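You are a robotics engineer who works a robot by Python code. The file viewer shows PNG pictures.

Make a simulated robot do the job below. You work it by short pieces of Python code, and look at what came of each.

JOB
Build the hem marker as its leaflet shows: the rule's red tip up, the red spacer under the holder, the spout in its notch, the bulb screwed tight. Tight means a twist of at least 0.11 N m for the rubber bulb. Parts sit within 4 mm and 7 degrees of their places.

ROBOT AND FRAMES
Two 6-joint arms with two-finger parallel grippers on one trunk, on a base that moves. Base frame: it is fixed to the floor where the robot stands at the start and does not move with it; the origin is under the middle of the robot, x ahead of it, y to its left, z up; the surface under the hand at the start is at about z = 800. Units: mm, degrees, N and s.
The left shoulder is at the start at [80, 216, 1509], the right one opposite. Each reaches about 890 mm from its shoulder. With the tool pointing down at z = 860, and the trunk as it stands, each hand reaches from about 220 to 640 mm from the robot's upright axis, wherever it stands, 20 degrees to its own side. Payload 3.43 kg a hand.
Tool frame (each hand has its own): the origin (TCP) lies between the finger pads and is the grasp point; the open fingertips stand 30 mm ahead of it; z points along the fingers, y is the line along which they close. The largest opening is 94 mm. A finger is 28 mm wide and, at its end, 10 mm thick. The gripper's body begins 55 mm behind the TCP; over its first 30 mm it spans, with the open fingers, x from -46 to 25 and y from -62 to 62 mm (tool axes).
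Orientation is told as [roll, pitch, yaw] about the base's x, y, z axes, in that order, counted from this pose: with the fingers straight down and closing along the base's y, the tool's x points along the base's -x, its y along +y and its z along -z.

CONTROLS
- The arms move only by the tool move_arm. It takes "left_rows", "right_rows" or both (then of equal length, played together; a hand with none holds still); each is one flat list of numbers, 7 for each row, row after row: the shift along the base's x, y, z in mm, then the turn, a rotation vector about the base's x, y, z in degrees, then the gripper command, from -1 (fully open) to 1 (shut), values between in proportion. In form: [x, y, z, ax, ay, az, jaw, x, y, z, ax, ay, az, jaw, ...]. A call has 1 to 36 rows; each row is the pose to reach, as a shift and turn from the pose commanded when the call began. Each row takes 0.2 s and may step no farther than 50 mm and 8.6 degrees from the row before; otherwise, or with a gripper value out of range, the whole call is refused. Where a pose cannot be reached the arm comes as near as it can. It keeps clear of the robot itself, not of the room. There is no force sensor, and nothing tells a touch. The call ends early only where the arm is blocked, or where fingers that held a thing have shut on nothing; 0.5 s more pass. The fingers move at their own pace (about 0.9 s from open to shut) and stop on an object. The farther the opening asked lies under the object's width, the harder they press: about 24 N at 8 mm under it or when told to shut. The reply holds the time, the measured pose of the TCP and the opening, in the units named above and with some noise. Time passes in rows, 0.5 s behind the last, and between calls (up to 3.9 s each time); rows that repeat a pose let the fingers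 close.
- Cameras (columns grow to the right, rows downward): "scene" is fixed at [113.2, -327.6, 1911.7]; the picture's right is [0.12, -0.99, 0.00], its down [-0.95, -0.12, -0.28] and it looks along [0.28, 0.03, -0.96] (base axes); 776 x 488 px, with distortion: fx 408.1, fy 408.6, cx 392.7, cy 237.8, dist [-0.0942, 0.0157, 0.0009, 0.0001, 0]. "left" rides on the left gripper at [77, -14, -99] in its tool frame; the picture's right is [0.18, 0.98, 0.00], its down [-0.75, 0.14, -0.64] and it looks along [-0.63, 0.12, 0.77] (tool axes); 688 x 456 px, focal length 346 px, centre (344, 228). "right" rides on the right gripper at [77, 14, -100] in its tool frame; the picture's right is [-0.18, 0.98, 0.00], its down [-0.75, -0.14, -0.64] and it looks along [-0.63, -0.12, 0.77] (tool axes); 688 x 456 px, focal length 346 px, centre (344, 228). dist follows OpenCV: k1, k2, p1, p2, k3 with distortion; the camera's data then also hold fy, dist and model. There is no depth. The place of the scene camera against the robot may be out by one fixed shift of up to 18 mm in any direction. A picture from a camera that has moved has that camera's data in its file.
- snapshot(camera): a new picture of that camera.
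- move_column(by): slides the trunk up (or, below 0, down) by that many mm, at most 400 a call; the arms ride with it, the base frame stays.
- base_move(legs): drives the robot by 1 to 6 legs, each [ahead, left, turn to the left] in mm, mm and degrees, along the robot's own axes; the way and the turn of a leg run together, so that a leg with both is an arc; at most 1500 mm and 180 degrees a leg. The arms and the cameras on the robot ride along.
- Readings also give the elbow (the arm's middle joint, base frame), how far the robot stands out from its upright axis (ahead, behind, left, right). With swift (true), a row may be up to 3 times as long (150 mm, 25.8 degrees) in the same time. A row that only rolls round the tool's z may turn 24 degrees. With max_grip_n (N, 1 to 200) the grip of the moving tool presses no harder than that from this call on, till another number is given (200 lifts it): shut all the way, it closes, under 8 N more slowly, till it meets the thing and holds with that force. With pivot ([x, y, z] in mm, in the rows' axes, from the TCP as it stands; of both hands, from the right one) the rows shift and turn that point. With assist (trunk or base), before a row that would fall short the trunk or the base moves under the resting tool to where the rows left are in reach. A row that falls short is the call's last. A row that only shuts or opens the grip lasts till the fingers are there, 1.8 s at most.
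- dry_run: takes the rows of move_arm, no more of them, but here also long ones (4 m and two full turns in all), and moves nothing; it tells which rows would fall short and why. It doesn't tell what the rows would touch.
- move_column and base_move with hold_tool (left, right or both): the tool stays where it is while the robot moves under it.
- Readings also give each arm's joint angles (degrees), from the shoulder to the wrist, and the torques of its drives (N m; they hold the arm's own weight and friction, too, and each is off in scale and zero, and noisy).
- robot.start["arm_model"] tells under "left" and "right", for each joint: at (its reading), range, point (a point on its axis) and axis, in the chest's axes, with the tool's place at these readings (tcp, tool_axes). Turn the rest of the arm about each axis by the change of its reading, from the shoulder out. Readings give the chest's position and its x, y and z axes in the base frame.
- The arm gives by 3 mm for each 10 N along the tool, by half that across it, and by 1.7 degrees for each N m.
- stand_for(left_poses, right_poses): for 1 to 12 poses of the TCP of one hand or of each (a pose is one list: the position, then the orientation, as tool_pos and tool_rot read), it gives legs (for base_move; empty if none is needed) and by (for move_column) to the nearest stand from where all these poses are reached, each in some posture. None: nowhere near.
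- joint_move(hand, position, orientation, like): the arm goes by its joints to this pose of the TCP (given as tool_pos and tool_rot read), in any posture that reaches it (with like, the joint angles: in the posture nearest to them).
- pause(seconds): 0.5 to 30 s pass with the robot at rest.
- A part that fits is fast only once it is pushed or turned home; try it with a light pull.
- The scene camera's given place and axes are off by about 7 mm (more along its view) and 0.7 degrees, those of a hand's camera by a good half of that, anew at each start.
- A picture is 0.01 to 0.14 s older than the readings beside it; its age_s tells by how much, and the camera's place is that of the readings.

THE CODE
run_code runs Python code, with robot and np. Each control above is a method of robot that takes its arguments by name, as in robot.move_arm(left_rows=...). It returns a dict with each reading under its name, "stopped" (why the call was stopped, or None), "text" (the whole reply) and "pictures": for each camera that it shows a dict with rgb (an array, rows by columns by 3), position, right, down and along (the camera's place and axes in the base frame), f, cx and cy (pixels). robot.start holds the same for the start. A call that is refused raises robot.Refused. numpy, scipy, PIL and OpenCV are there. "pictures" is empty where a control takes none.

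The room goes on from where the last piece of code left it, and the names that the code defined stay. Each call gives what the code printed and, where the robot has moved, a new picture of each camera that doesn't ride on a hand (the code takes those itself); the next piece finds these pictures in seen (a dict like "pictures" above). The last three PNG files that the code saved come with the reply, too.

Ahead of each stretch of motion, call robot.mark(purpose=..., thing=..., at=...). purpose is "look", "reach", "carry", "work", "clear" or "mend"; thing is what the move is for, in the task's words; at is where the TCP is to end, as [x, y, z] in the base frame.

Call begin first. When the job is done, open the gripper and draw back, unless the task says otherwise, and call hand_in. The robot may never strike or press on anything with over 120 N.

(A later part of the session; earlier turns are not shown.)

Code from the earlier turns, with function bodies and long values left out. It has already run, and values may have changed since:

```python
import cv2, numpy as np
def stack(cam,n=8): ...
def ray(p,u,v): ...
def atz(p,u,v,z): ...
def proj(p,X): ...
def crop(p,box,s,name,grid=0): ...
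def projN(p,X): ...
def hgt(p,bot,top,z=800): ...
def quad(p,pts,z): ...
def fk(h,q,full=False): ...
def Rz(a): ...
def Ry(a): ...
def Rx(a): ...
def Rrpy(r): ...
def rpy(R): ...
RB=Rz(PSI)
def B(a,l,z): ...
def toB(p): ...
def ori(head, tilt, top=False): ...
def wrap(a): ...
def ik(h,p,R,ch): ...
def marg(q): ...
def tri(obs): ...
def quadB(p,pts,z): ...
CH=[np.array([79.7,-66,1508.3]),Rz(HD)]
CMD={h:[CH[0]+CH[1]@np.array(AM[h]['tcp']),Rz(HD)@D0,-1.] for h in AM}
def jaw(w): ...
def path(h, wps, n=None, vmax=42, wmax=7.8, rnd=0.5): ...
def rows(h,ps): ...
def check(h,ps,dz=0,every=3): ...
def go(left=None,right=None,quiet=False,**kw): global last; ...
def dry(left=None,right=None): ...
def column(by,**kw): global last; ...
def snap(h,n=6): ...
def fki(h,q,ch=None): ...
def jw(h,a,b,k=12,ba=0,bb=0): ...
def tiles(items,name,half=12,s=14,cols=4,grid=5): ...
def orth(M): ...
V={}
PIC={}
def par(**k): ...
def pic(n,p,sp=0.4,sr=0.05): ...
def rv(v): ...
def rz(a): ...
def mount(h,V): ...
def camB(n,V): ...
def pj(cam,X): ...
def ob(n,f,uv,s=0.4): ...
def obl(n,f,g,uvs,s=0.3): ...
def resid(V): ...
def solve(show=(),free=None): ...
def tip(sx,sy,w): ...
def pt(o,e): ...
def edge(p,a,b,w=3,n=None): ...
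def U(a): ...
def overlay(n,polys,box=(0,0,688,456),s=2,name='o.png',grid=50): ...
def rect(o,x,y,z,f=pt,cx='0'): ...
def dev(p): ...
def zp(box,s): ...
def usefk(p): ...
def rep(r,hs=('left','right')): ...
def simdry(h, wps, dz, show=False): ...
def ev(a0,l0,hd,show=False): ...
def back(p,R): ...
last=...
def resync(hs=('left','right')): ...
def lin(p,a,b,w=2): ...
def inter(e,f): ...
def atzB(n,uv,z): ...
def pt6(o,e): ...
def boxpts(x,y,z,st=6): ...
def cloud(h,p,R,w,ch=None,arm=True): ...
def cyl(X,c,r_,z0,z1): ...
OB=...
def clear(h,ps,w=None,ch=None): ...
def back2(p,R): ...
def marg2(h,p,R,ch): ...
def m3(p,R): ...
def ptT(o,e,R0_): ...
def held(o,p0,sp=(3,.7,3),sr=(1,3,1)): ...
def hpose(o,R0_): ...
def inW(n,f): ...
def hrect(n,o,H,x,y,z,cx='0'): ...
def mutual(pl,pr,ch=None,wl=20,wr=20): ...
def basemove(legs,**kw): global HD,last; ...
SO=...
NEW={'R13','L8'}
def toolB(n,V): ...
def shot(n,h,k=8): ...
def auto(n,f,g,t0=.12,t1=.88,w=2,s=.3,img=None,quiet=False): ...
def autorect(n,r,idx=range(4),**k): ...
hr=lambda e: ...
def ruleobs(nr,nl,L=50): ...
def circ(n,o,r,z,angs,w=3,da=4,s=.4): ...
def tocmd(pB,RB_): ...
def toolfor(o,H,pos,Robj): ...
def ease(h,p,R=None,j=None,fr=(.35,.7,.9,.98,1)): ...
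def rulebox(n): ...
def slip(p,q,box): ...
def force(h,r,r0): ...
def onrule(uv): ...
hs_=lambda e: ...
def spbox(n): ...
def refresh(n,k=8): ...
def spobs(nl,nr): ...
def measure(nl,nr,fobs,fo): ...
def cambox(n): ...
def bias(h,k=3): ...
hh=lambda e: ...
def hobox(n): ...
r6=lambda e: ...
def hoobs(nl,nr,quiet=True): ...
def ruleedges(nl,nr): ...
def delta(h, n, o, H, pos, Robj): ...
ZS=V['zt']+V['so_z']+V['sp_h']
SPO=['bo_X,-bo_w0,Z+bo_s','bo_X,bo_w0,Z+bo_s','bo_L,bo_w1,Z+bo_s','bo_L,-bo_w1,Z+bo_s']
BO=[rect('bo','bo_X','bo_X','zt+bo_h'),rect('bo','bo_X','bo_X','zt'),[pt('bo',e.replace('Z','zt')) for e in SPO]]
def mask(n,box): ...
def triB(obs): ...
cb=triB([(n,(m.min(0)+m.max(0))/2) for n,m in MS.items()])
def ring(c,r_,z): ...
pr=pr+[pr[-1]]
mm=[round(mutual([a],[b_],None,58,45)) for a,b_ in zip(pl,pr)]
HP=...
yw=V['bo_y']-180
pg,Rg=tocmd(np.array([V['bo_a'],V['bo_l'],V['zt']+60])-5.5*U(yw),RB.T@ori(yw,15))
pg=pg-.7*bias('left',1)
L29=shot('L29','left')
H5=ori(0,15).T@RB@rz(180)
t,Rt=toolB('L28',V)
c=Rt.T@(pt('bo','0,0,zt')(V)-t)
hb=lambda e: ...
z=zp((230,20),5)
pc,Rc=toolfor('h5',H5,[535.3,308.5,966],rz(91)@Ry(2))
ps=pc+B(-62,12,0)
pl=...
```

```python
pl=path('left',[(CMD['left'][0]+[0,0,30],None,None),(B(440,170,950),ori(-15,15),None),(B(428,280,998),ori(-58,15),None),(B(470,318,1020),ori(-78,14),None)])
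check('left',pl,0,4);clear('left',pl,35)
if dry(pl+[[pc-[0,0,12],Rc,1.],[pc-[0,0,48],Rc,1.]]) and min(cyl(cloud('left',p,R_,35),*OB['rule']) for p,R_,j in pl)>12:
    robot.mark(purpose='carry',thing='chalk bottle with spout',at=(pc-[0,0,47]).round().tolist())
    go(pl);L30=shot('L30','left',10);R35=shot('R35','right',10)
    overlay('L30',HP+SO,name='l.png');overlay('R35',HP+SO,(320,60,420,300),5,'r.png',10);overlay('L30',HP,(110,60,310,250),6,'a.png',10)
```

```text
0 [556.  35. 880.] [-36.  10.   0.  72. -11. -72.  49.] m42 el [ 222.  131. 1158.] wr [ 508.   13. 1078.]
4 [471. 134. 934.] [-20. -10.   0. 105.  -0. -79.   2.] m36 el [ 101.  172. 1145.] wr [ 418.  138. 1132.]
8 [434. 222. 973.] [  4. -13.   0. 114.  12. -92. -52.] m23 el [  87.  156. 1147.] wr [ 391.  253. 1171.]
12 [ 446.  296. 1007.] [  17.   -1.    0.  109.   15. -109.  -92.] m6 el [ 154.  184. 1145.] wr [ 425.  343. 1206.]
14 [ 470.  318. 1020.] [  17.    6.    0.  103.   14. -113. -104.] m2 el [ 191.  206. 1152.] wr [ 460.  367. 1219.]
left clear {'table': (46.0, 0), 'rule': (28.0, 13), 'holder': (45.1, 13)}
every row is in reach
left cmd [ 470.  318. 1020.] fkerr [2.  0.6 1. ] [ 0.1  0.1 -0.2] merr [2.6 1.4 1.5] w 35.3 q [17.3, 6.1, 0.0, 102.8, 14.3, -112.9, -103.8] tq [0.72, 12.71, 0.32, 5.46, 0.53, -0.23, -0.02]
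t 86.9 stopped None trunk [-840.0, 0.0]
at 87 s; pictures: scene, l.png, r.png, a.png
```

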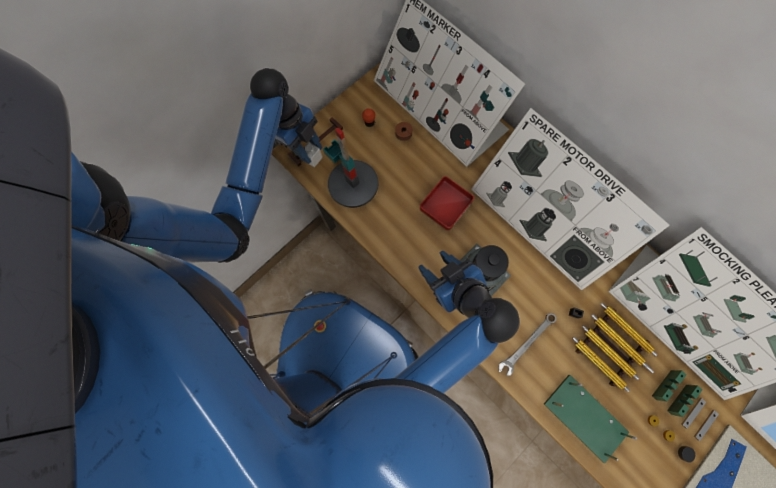

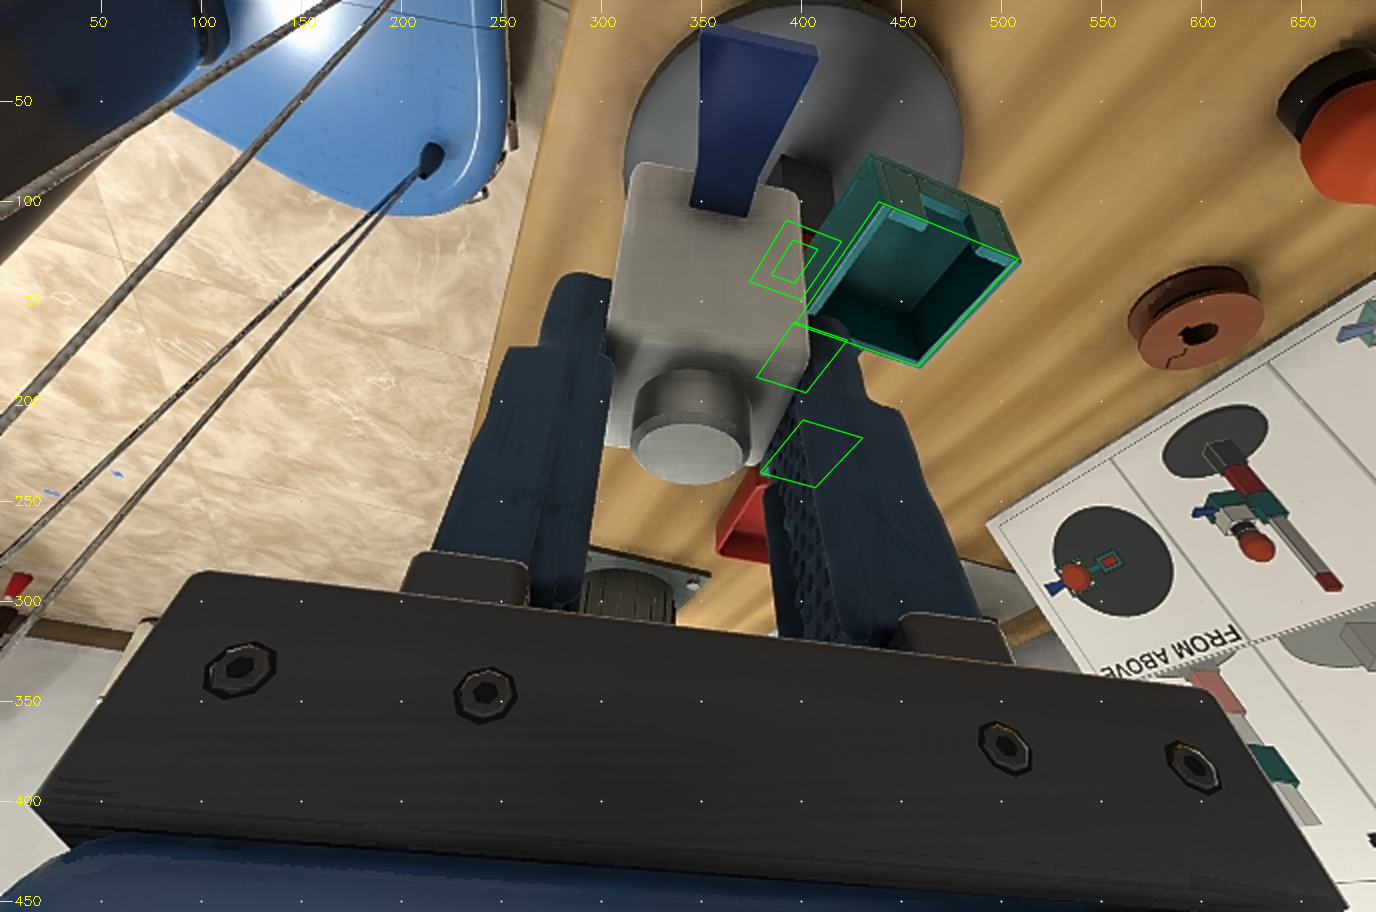

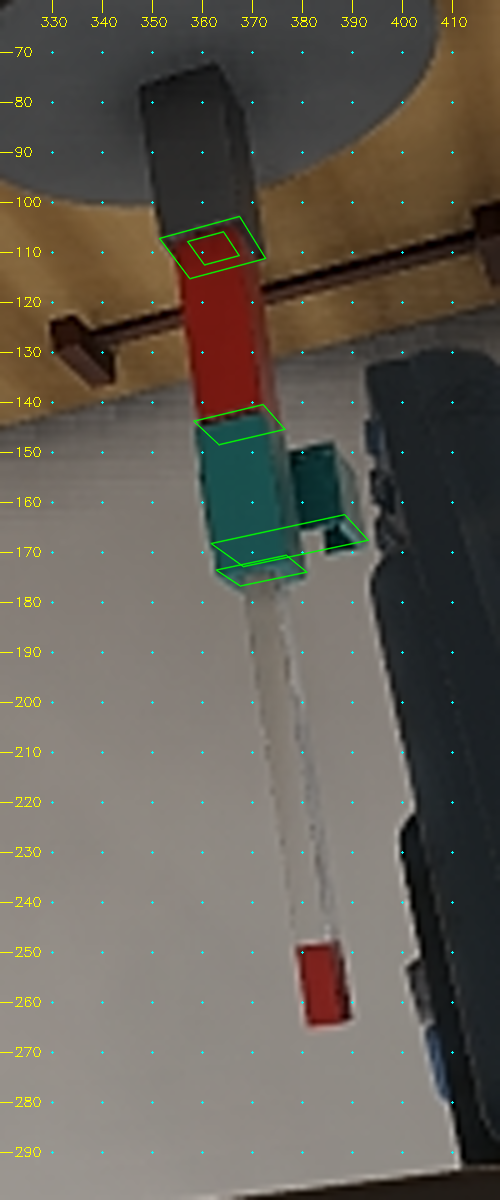

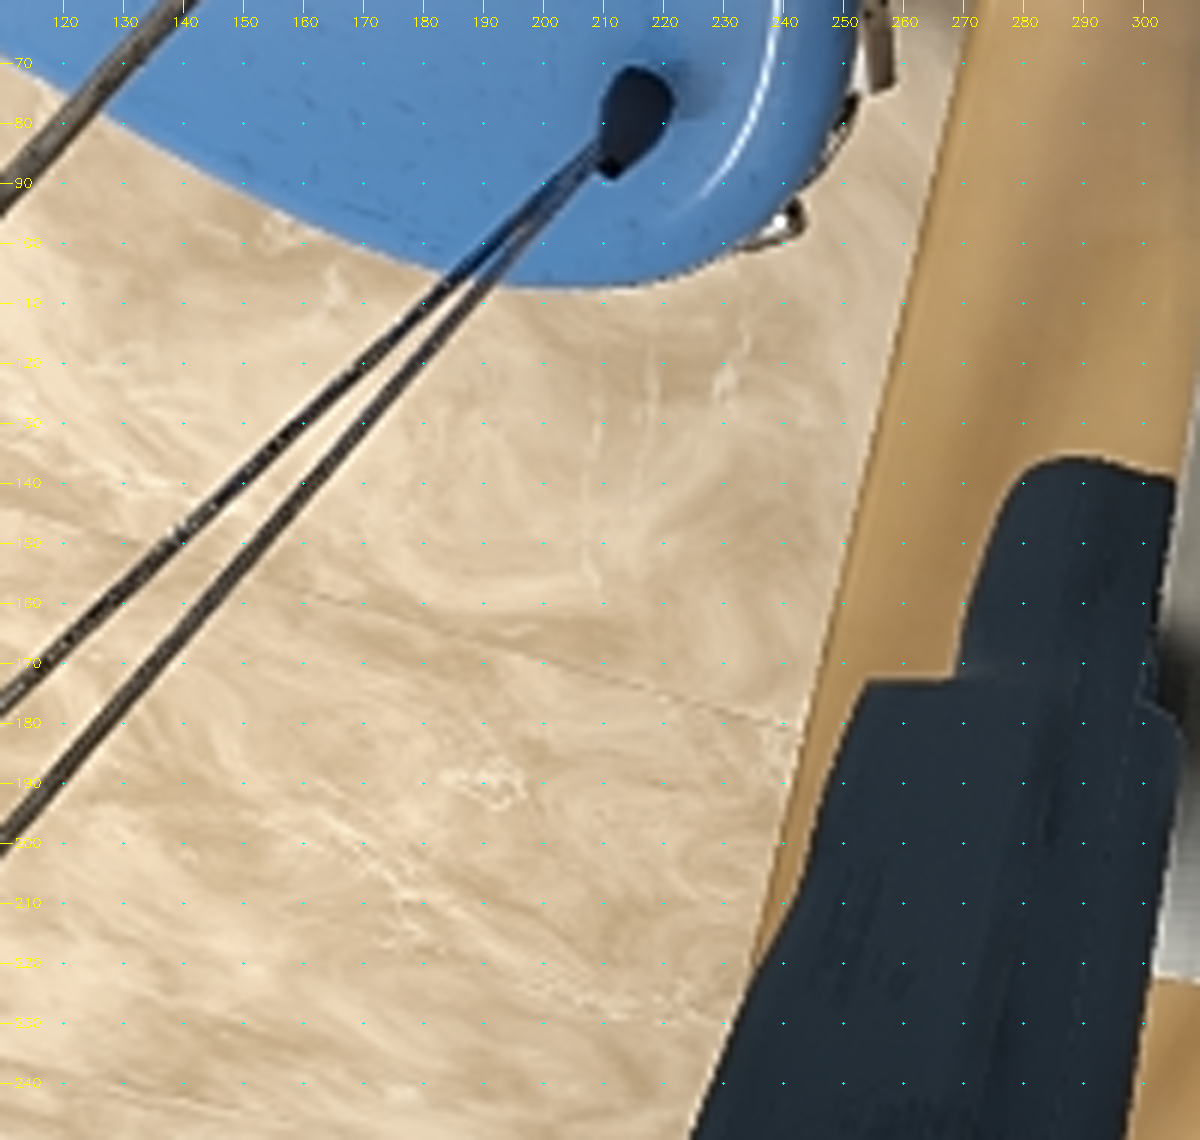

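```python
crop(L30,(395,65,520,190),10,'a.png',5)
def bobox(n,o='h5'): return [hrect(n,o,H5,'bo_X','bo_X','0'),hrect(n,o,H5,'bo_X','bo_X','bo_h'),[inW(n,ptT(o,e.replace('Z','0'),H5)) for e in SPO]]
overlay('L30',bobox('L30'),(280,0,440,250),5,'b.png',10);crop(L29,(280,0,440,250),5,'c.png',10);
```

```text
at 87 s; pictures: a.png, b.png, c.png
```

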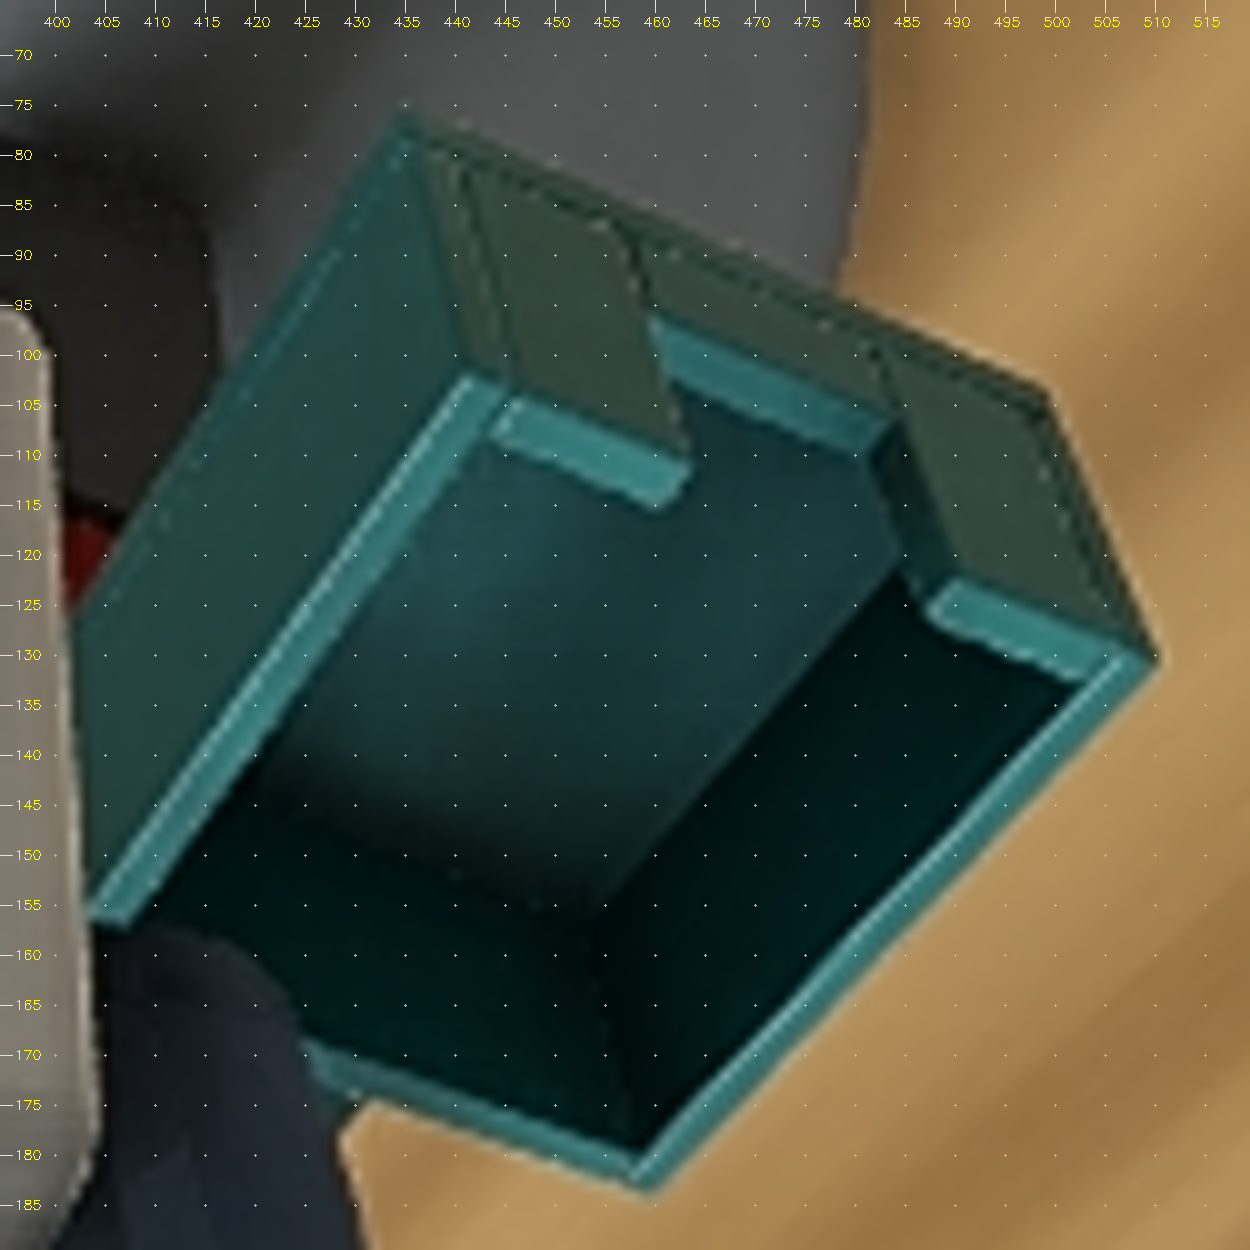

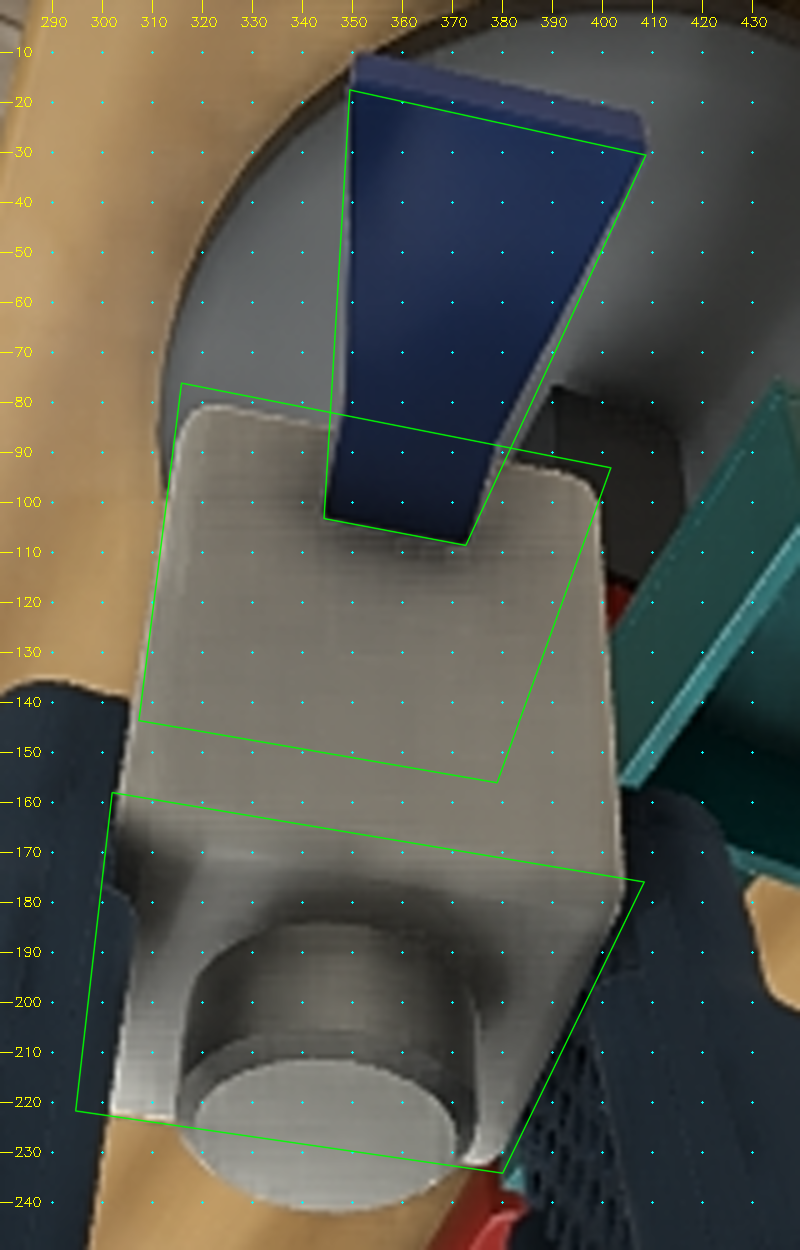

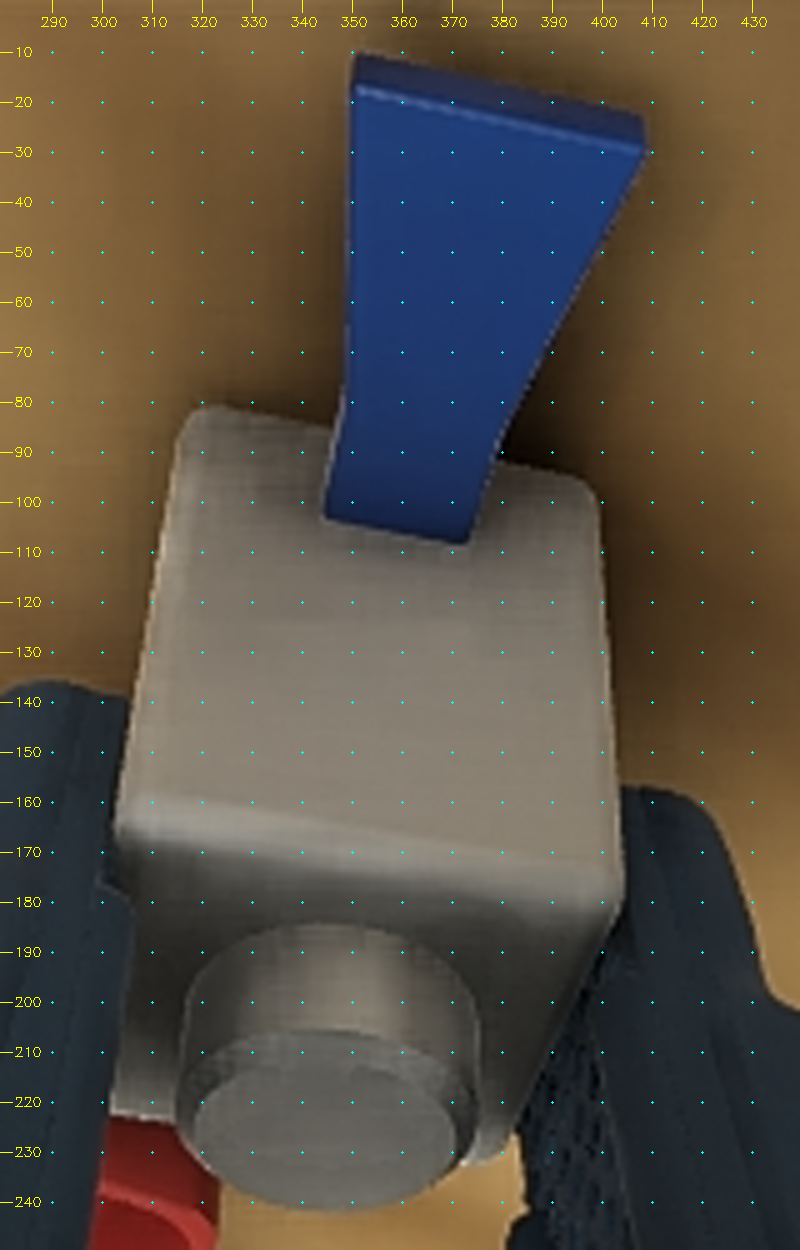

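```python
par(ho_i=(18.7,1),ho_nw=(7.5,2),hp_z=(ZS+1,1.5))
h6=lambda e:pt6('hp',e)
for e,uv in [('ho_d+ho_c,ho_c,0',(434.6,75.2)),('ho_d+ho_c,-ho_c,0',(499.2,103.5)),('ho_d+ho_c,ho_c,ho_k',(440.8,101.6)),('ho_d+ho_c,-ho_c,ho_k',(510.4,130.5)),('ho_d-ho_c,-ho_c,ho_k',(459.7,184.2)),('ho_d-ho_i,-ho_i,ho_k',(458.3,180.1)),('ho_d+ho_i,-ho_i,ho_k',(502.8,133)),
  ('ho_d+ho_c,ho_nw,ho_k',(463.9,111)),('ho_d+ho_i,ho_nw,ho_k',(460.5,116)),('ho_d+ho_c,-ho_nw,ho_k',(490,122)),('ho_d+ho_i,-ho_nw,ho_k',(486.5,126.3))]: ob('L30',h6(e),uv)
z=zp((250,60),5)
for e,uv in [('-ho_X,-ho_Y,0',z(246,277)),('-ho_X,ho_Y,0',z(526,225)),('-ho_X,-ho_Y,ho_h',z(320,882)),('-ho_X,ho_Y,ho_h',z(611,842)),('ho_d-ho_c,ho_c,0',z(687,393))]: ob('R33',h6(e),uv,.7)
solve(['hp_','ho_','L30','R33'],['hp_','ho_i','ho_nw','L30','R33'])
def Rhp(): return rz(V['hp_y'])@rv([V['hp_r'],V['hp_p'],0])
p,R_=delta('left','L30','h5',H5,h6('ho_d,0,ho_k+4')(V),Rhp());print(toB(p))
pl=path('left',[(p+B(-12,3,9),R_,None),(p+[0,0,1],R_,None)],n=4)+[[p,R_,1.]]
go(pl);L31=shot('L31','left',10);R36=shot('R36','right')
HP.append(rect('hp','ho_i','ho_i','ho_k',pt6,'ho_d'))
overlay('L31',HP,(270,20,450,250),6,'l.png',10)
```

```text
rms 0.6
 outlier L23 [279.  109.2] [1.]
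hp_a=536.11(0.37) hp_l=254.55(0.43) hp_z=918.24(0.38) hp_y=90.54(0.17) hp_r=-0.04(0.21) hp_p=2.05(0.24)
ho_a=723.24(0.26) ho_l=-304.73(0.25) ho_y=82.00(0.12) ho_h=44.10(0.14) ho_X=14.47(0.10) ho_Y=10.38(0.08) ho_x=9.71(0.12) ho_w=5.70(0.09) ho_d=54.04(0.09) ho_c=21.55(0.06) ho_k=25.19(0.19) ho_i=18.78(0.11) ho_nw=8.09(0.12)
L30_0=0.00(0.36) L30_1=-0.26(0.39) L30_2=0.03(0.39) L30_3=-0.02(0.07) L30_4=-0.01(0.07) L30_5=-0.01(0.07)
R33_0=-0.01(0.36) R33_1=0.26(0.39) R33_2=-0.11(0.38) R33_3=0.01(0.07) R33_4=0.01(0.07) R33_5=0.00(0.07)
[ 533.4  315.2 1005.4]
left cmd [ 533.4  315.2 1005.4] fkerr [2.1 0.4 0.4] [-0.  -0.2  0.1] merr [ 2.1  0.3 -0.7] w 35.3 q [13.6, 16.2, 0.0, 86.0, 16.2, -109.0, -112.1] tq [0.76, 16.73, 0.5, 5.79, 0.49, -0.29, -0.09]
t 88.1 stopped None trunk [-840.0, 0.0]
at 88 s; pictures: scene, l.png
```

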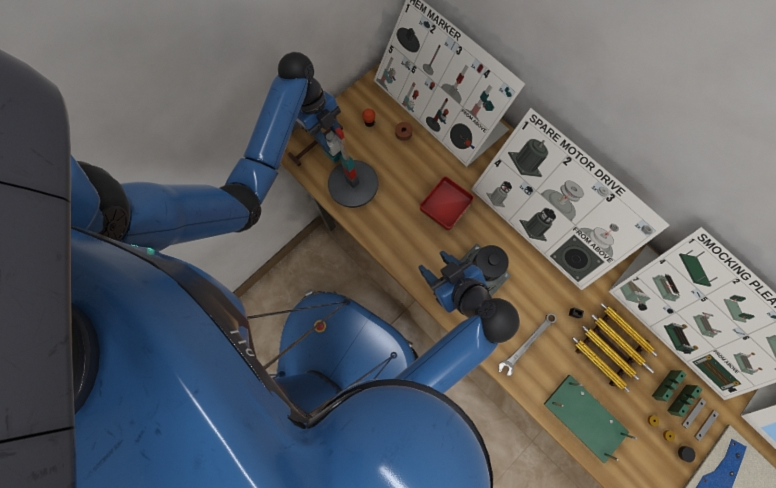

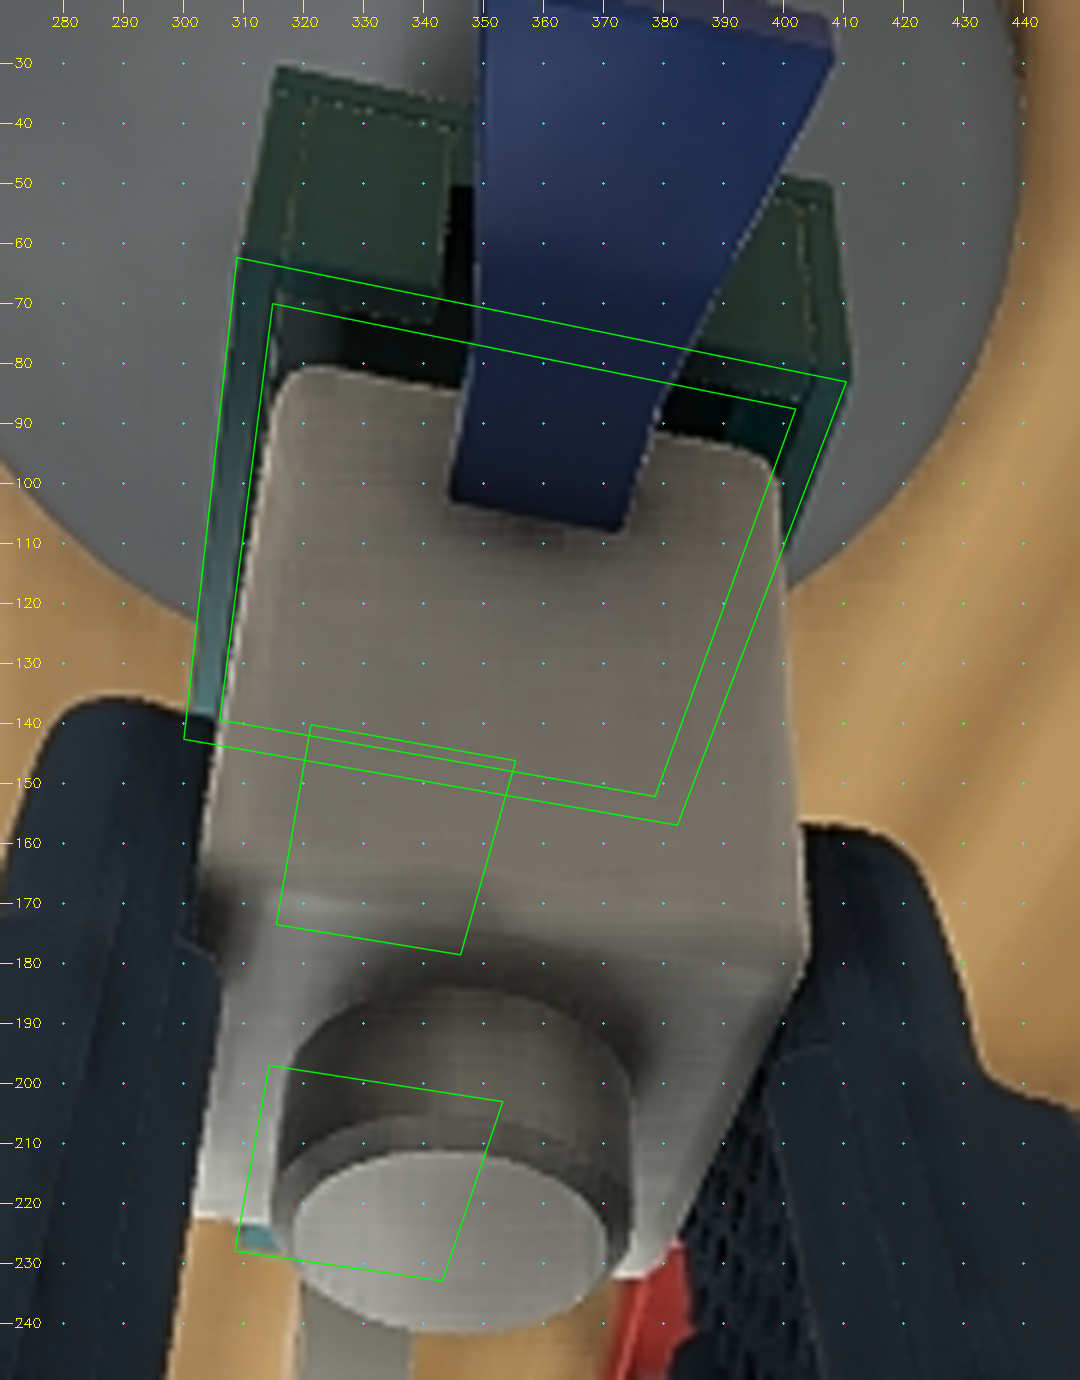

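```python
z=zp((270,20),6)
for e,uv in [('ho_d+ho_c,ho_c,0',z(276,64)),('ho_d+ho_c,-ho_c,0',z(833,182)),('ho_d+ho_c,ho_c,ho_k',z(240,256)),('ho_d+ho_c,-ho_c,ho_k',z(854,381))]: ob('L31',h6(e),uv)
solve(['hp_'],['hp_','L30','L31','R33'])
d=h6('ho_d,0,ho_k')(V)-inW('L31',hb('0,0,0'))(V);ax=Rhp()[:,2];dl=d-ax*(d@ax);print(d,dl)
rfree=last;p0=CMD['left'][0]+RB@dl;R_=CMD['left'][1]
go([[p0-RB@ax*s,R_,1.] for s in (1.2,2.7,4.3,6,7.5)]);L32=shot('L32','left',10);print(force('left',last,rfree))
overlay('L32',HP,(270,20,450,250),5,'l.png',10)
```

```text
rms 0.61
 outlier L23 [279.  109.2] [1.]
hp_a=536.18(0.31) hp_l=255.08(0.33) hp_z=918.21(0.34) hp_y=90.61(0.14) hp_r=-0.04(0.18) hp_p=1.64(0.19)
[-0.1  0.6 -2.9] [-0.1  0.7 -0. ]
left cmd [533.3 315.7 997.8] fkerr [ 2.  -0.2  1. ] [-0.1 -0.1  0.1] merr [ 1.4 -0.8  1.5] w 35.3 q [13.6, 16.1, 0.0, 84.9, 16.1, -107.9, -112.4] tq [0.29, 16.15, 0.28, 5.6, 0.48, -0.16, -0.04]
t 89.4 stopped None trunk [-840.0, 0.0]
[ 0.6 -0.3 -1.4]
at 89 s; pictures: scene, l.png
```

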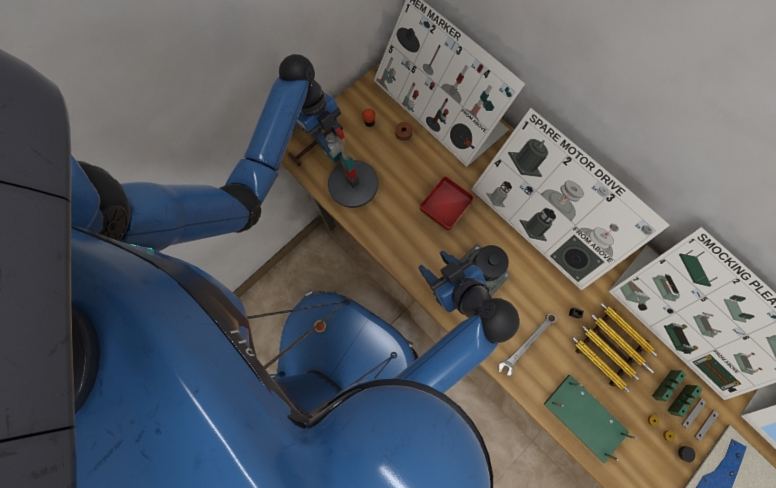

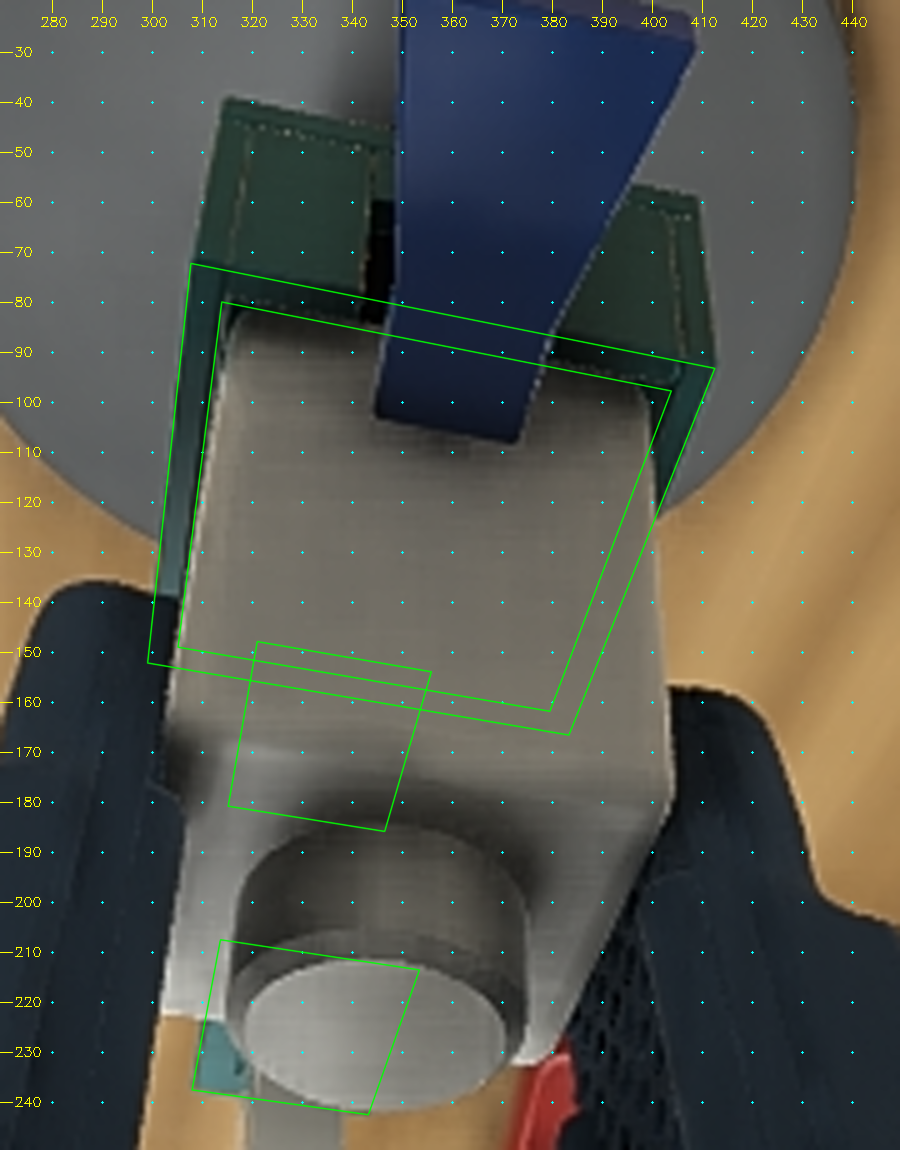

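```python
rfree=last;p0=CMD['left'][0].copy()
go([[p0-RB@ax*s,R_,1.] for s in (3,8,13,16.5,18.5,19.3)]);L33=shot('L33','left',10);print(force('left',last,rfree))
R37=shot('R37','right')
print(h6('ho_d,0,3')(V),inW('L33',hb('0,0,0'))(V))
overlay('L33',HP,(270,0,450,250),5,'l.png',10);overlay('R37',HP[:3]+SO[:1],(320,60,420,300),5,'r.png',10)
```

```text
left cmd [533.4 315.1 978.5] fkerr [ 0.6 -0.5  1.9] [-0.2  0.   0. ] merr [ 1.2 -0.3  1.8] w 35.3 q [13.6, 15.8, 0.0, 82.0, 15.9, -105.0, -113.3] tq [0.6, 14.68, 0.28, 4.55, 0.22, -0.09, -0.1]
t 90.9 stopped None trunk [-840.0, 0.0]
[-0.2  0.4 -3.4]
[535.6 309.2 919.7] [534.2 308.5 919.6]
at 91 s; pictures: scene, l.png, r.png
```

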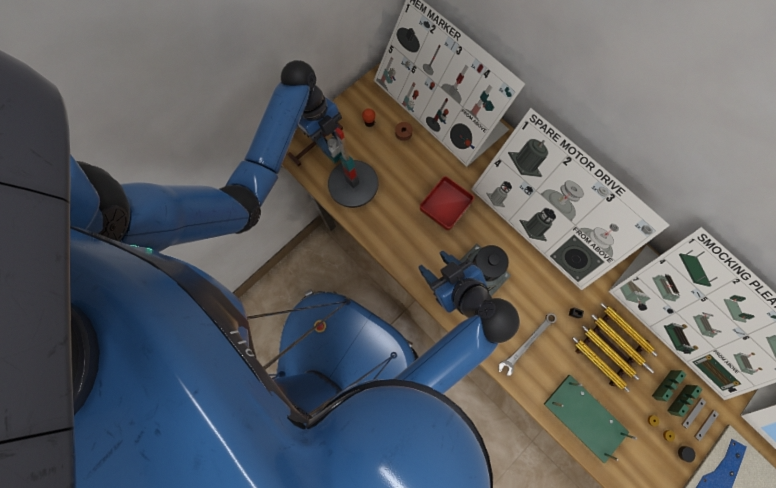

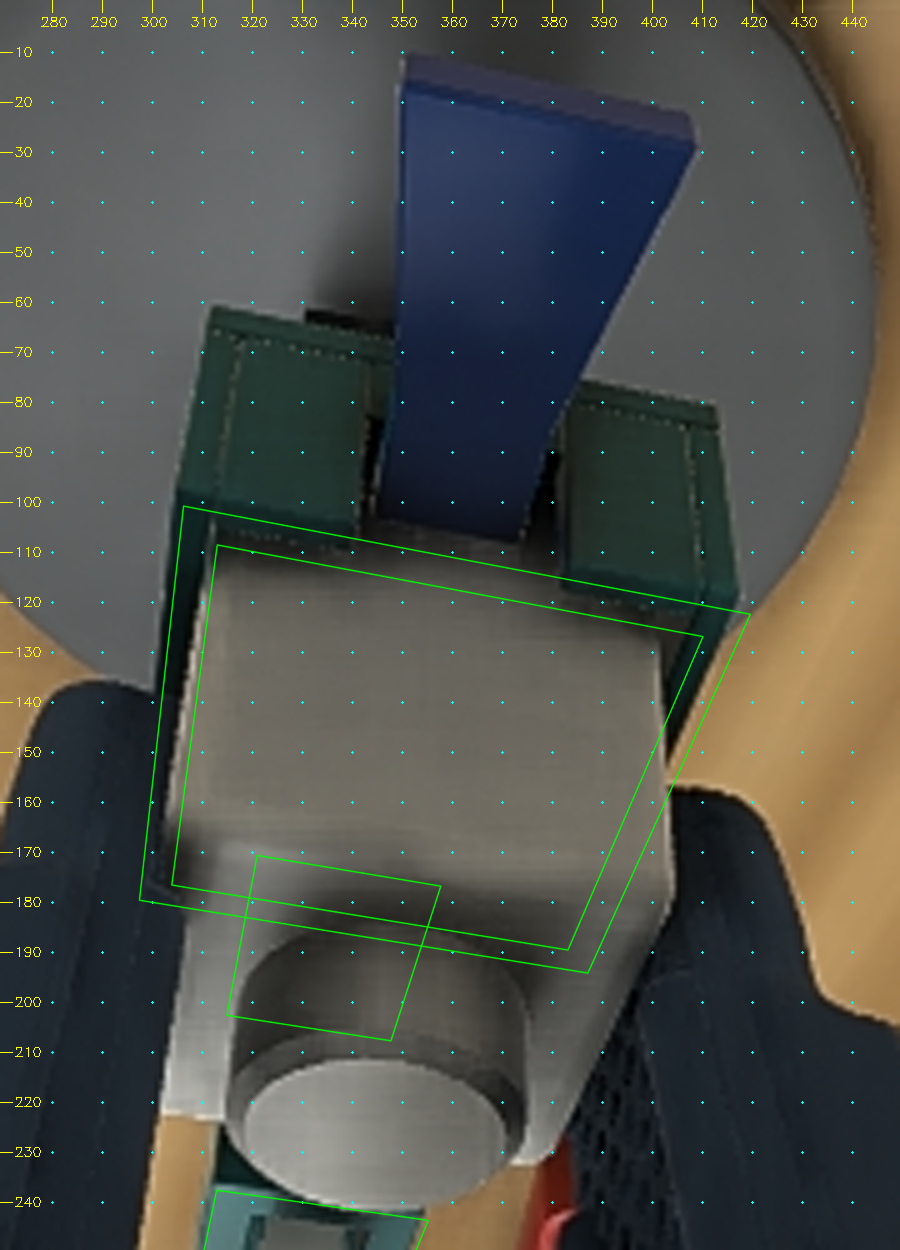

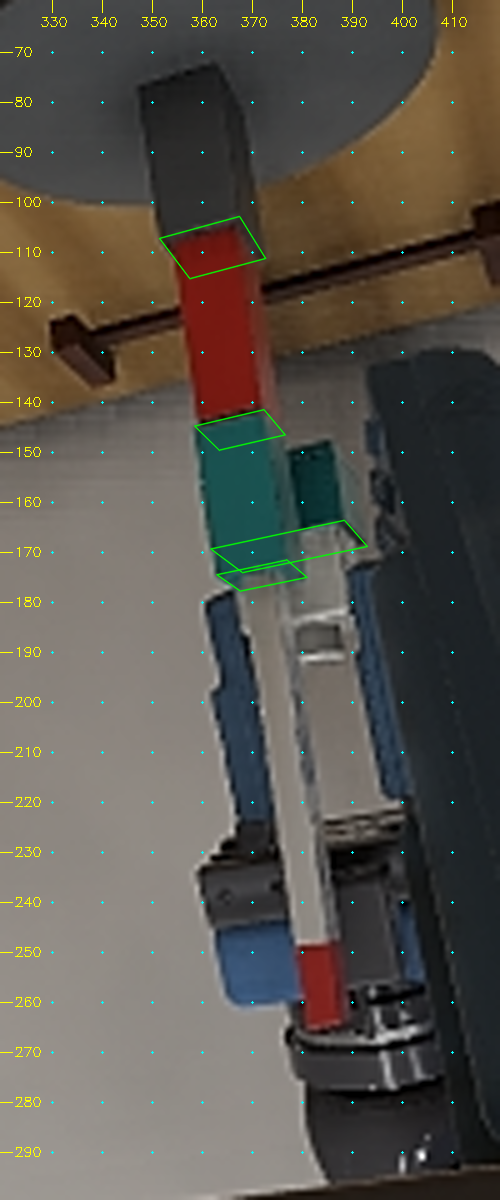

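```python
OB['rule']=((536,260),10.5,800,1094);OB['bottle']=((535,310),25,915,981);OB.pop('bulb')
def segd(X,a,b_):
    t=np.clip((X-a)@(b_-a)/((b_-a)@(b_-a)),0,1);return np.linalg.norm(X-a-t[:,None]*(b_-a),axis=1).min()
XR=boxpts((531,541),(250,270),(950,1094),5)
for sh,tn in [((0,0),0),((-10,60),0),((0,0),-12),((-30,0),-15),((-20,80),0)]:
  for dz in (-150,-175,-200):
    ch=(CH[0]+B(*sh,dz),Rz(tn)@CH[1]);p=B(711.5,374.3,865);R_=ori(20,0);q=ik('left',p,R_,ch)
    if not q: continue
    pts=[toB(ch[0]+ch[1]@x) for x in fk('left',q[0],True)[2]]
    ch0=(ch[0]-[0,0,dz],ch[1])
    print(sh,tn,dz,q[0].round(),'axis-rule %.0f %.0f'%(segd(XR,pts[4],pts[5]),segd(XR,pts[3],pts[4])),'screw j6',ik('left',B(535,311,1052),ori(91,0),ch0)[0][5].round(1))
print(triB([('R37',(385,264)),('L33',(326.5,247))]))
c,M=camB('R37',V);d=M@np.array([(385-343.5)/346.1,(264-227.5)/346.1,1]);print(c+d*(252-c[1])/d[1])
```

```text
(0, 0) 0 -150 [  6.  55.   0.  21.   0. -76.   1.] axis-rule 46 47 screw j6 -113.2
(0, 0) 0 -175 [  6.  51.   0.  34.   0. -85.   1.] axis-rule 38 40 screw j6 -113.2
(0, 0) 0 -200 [  6.  50.   0.  41.   0. -91.   1.] axis-rule 38 40 screw j6 -113.2
(-10, 60) 0 -150 [  0.  50.   0.  31.   0. -81.   6.] axis-rule 59 60 screw j6 -113.6
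(-10, 60) 0 -175 [  0.  48.   0.  40.   0. -88.   6.] axis-rule 58 60 screw j6 -113.6
(-10, 60) 0 -200 [  0.  47.   0.  46.   0. -93.   6.] axis-rule 58 60 screw j6 -113.6
(0, 0) -12 -150 [ 21.  40.   0.  51.   0. -91.  -2.] axis-rule 29 31 screw j6 -115.3
(0, 0) -12 -175 [ 21.  39.   0.  56.   0. -95.  -2.] axis-rule 29 30 screw j6 -115.3
(0, 0) -12 -200 [  21.   39.    0.   60.    0. -100.   -2.] axis-rule 29 30 screw j6 -115.3
(-30, 0) -15 -150 [ 23.  45.   0.  41.   0. -86.  -2.] axis-rule 30 32 screw j6 -114.4
(-30, 0) -15 -175 [ 23.  44.   0.  48.   0. -92.  -2.] axis-rule 30 32 screw j6 -114.4
(-30, 0) -15 -200 [ 23.  44.   0.  53.   0. -96.  -2.] axis-rule 30 31 screw j6 -114.4
(-20, 80) 0 -150 [ -2.  53.   0.  25.   0. -78.   8.] axis-rule 67 70 screw j6 -113.2
(-20, 80) 0 -175 [ -2.  50.   0.  36.   0. -86.   8.] axis-rule 65 68 screw j6 -113.2
(-20, 80) 0 -200 [ -2.  49.   0.  43.   0. -92.   8.] axis-rule 65 68 screw j6 -113.2
[ 541.9  444.2 1082.9]
[ 535.3  252.  1093.9]
at 91 s; pictures: none, as the robot has not moved
```

```python
sh=B(-15,80,0);pre=B(711.5,374.3,865+170+36)-sh
sv=list(CMD['left']);CMD['left'][2]=jaw(58)
pl=path('left',[(B(538,328,1020),None,None),(B(620,340,1045),ori(-55,9),jaw(62)),(pre,ori(20,0),jaw(62))]);CMD['left']=sv
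check('left',pl);clear('left',pl)
if dry(pl) and min(cyl(cloud('left',p,R_,62),*OB['rule']) for p,R_,j in pl)>15:
    robot.mark(purpose='clear',thing='chalk bottle with spout',at=B(538,328,1020).round().tolist())
    go([[sv[0],sv[1],jaw(58)]],quiet=True);L34=shot('L34','left',10)
    robot.mark(purpose='reach',thing='rubber bulb',at=B(711.5,374.3,865).round().tolist())
    r=go(pl);R38=shot('R38','right');L35=shot('L35','left')
    if not r['stopped']:
        lg=CH[1].T@sh;basemove([[float(lg[0]),float(lg[1]),0]])
        NEW3=set();par(s3_0=(0,1),s3_1=(0,1),s3_2=(0,.1))
        def toolB(n,V):
            p,R=PIC[n]['cmd'];p=RB.T@p+[V[f'{n}_{i}'] for i in range(3)];R=rv([V[f'{n}_{i}'] for i in (3,4,5)])@RB.T@R
            k='st' if n in NEW else 's3' if n in NEW3 else None
            if k:
                Z=rz(V[k+'_2']);c=np.array([102,-60,0]);p=Z@(p-c)+c+[V[k+'_0'],V[k+'_1'],0];R=Z@R
            return p,R
        def shot(n,h,k=8):
            p=usefk(snap(h,k));pic(n,p,0.45,0.07);NEW3.add(n);return p
        def tocmd(pB,RB_):
            Z=rz(-V['s3_2']);c=np.array([102,-60,0]);return RB@(Z@(pB-c-[V['s3_0'],V['s3_1'],0])+c),RB@Z@RB_
        R39=shot('R39','right');L36=shot('L36','left')
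        overlay('R39',HP[:3]+SO[:1],name='r.png');overlay('L36',[ring(cb,15.5,800.4),ring(cb,20.5,844.4)],name='l.png');overlay('L34',HP,(270,0,450,290),4,'a.png',10)
        ch=(CH[0]-[0,0,170],CH[1])
        for p in (CMD['left'][0]-[0,0,170],B(711.5,374.3,865)):
            q=ik('left',p,ori(20,0),ch)[0];pts=[toB(ch[0]+ch[1]@x) for x in fk('left',q,True)[2]];print(q,segd(XR,pts[4],pts[5]))
```

```text
0 [535. 321. 998.] [  14.   17.    0.   84.   16. -108. -113.] m7 el [ 252.  233. 1172.] wr [ 535.  381. 1194.]
3 [ 580.  334. 1033.] [  12.   22.    0.   83.   13. -107.  -94.] m8 el [ 282.  242. 1186.] wr [ 567.  378. 1232.]
6 [ 627.  337. 1047.] [   8.   28.    0.   77.    8. -102.  -70.] m13 el [ 315.  243. 1204.] wr [ 609.  361. 1249.]
9 [ 658.  324. 1054.] [   5.   32.    0.   72.    5. -100.  -45.] m15 el [ 341.  239. 1220.] wr [ 642.  338. 1258.]
12 [ 690.  310. 1062.] [  2.  38.   0.  63.   2. -98. -20.] m17 el [ 372.  234. 1245.] wr [ 680.  316. 1267.]
15 [ 721.  297. 1070.] [ -1.  46.   0.  50.   0. -95.   4.] m20 el [ 407.  229. 1282.] wr [ 720.  297. 1275.]
16 [ 726.  294. 1071.] [ -2.  47.   0.  47.   0. -94.   8.] m17 el [ 414.  229. 1290.] wr [ 727.  294. 1276.]
left clear {'rule': (18.4, 3), 'holder': (22.8, 0), 'bottle': (3.5, 0)}
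every row is in reach
left cmd [ 726.5  294.3 1071. ] fkerr [ 2.6 -1.2  1.8] [-0.1 -0.2 -0.1] merr [2.4 0.5 1.2] w 61.4 q [-1.7, 47.7, 0.0, 46.4, 0.1, -93.9, 8.2] tq [0.01, 26.14, 0.31, 5.28, 0.03, -0.05, -0.03]
t 95.7 stopped None trunk [-840.0, 0.0]
[-25.6 -25.4 -25.4 -25.3] [array([  83.2,  -33.6, 1507.8]), array([  83.1,  -34.8, 1507.3]), array([  82.3,  -35.5, 1508.4]), array([  82.8,  -34.3, 1507.6]), array([  81.9,  -35.2, 1508. ])] [81.4, -39.8, -25.6]
left cmd [ 711.6  378.  1071. ] fkerr [ 1.7 -0.3  1.3] [-0.1 -0.2 -0.1] merr [ 2.1 -0.1  0.3] w 61.4 q [-1.6, 47.5, 0.0, 46.7, 0.1, -94.0, 8.1] tq [-0.87, 25.87, 0.38, 5.39, 0.28, -0.08, -0.07]
right cmd [ 466.8  -41.1 1070. ] fkerr [-3.   1.3 -2. ] [-0.1 -0.   0.2] merr [-2.8  0.5 -1.9] w 45.2 q [17.4, -19.9, 0.0, 127.0, 45.2, -98.0, -73.8] tq [-0.25, 1.0, 0.59, 6.47, 0.72, 0.39, 0.0]
t 97.4 stopped None trunk [-840.0, 0.0]
[ -1.6  47.3   0.   46.9   0.  -94.2   8.2] 68.76634616674939
[ -1.9  48.2   0.   38.6   0.  -86.8   8.5] 66.34226675078088
at 97 s; pictures: scene, r.png, l.png, a.png
```

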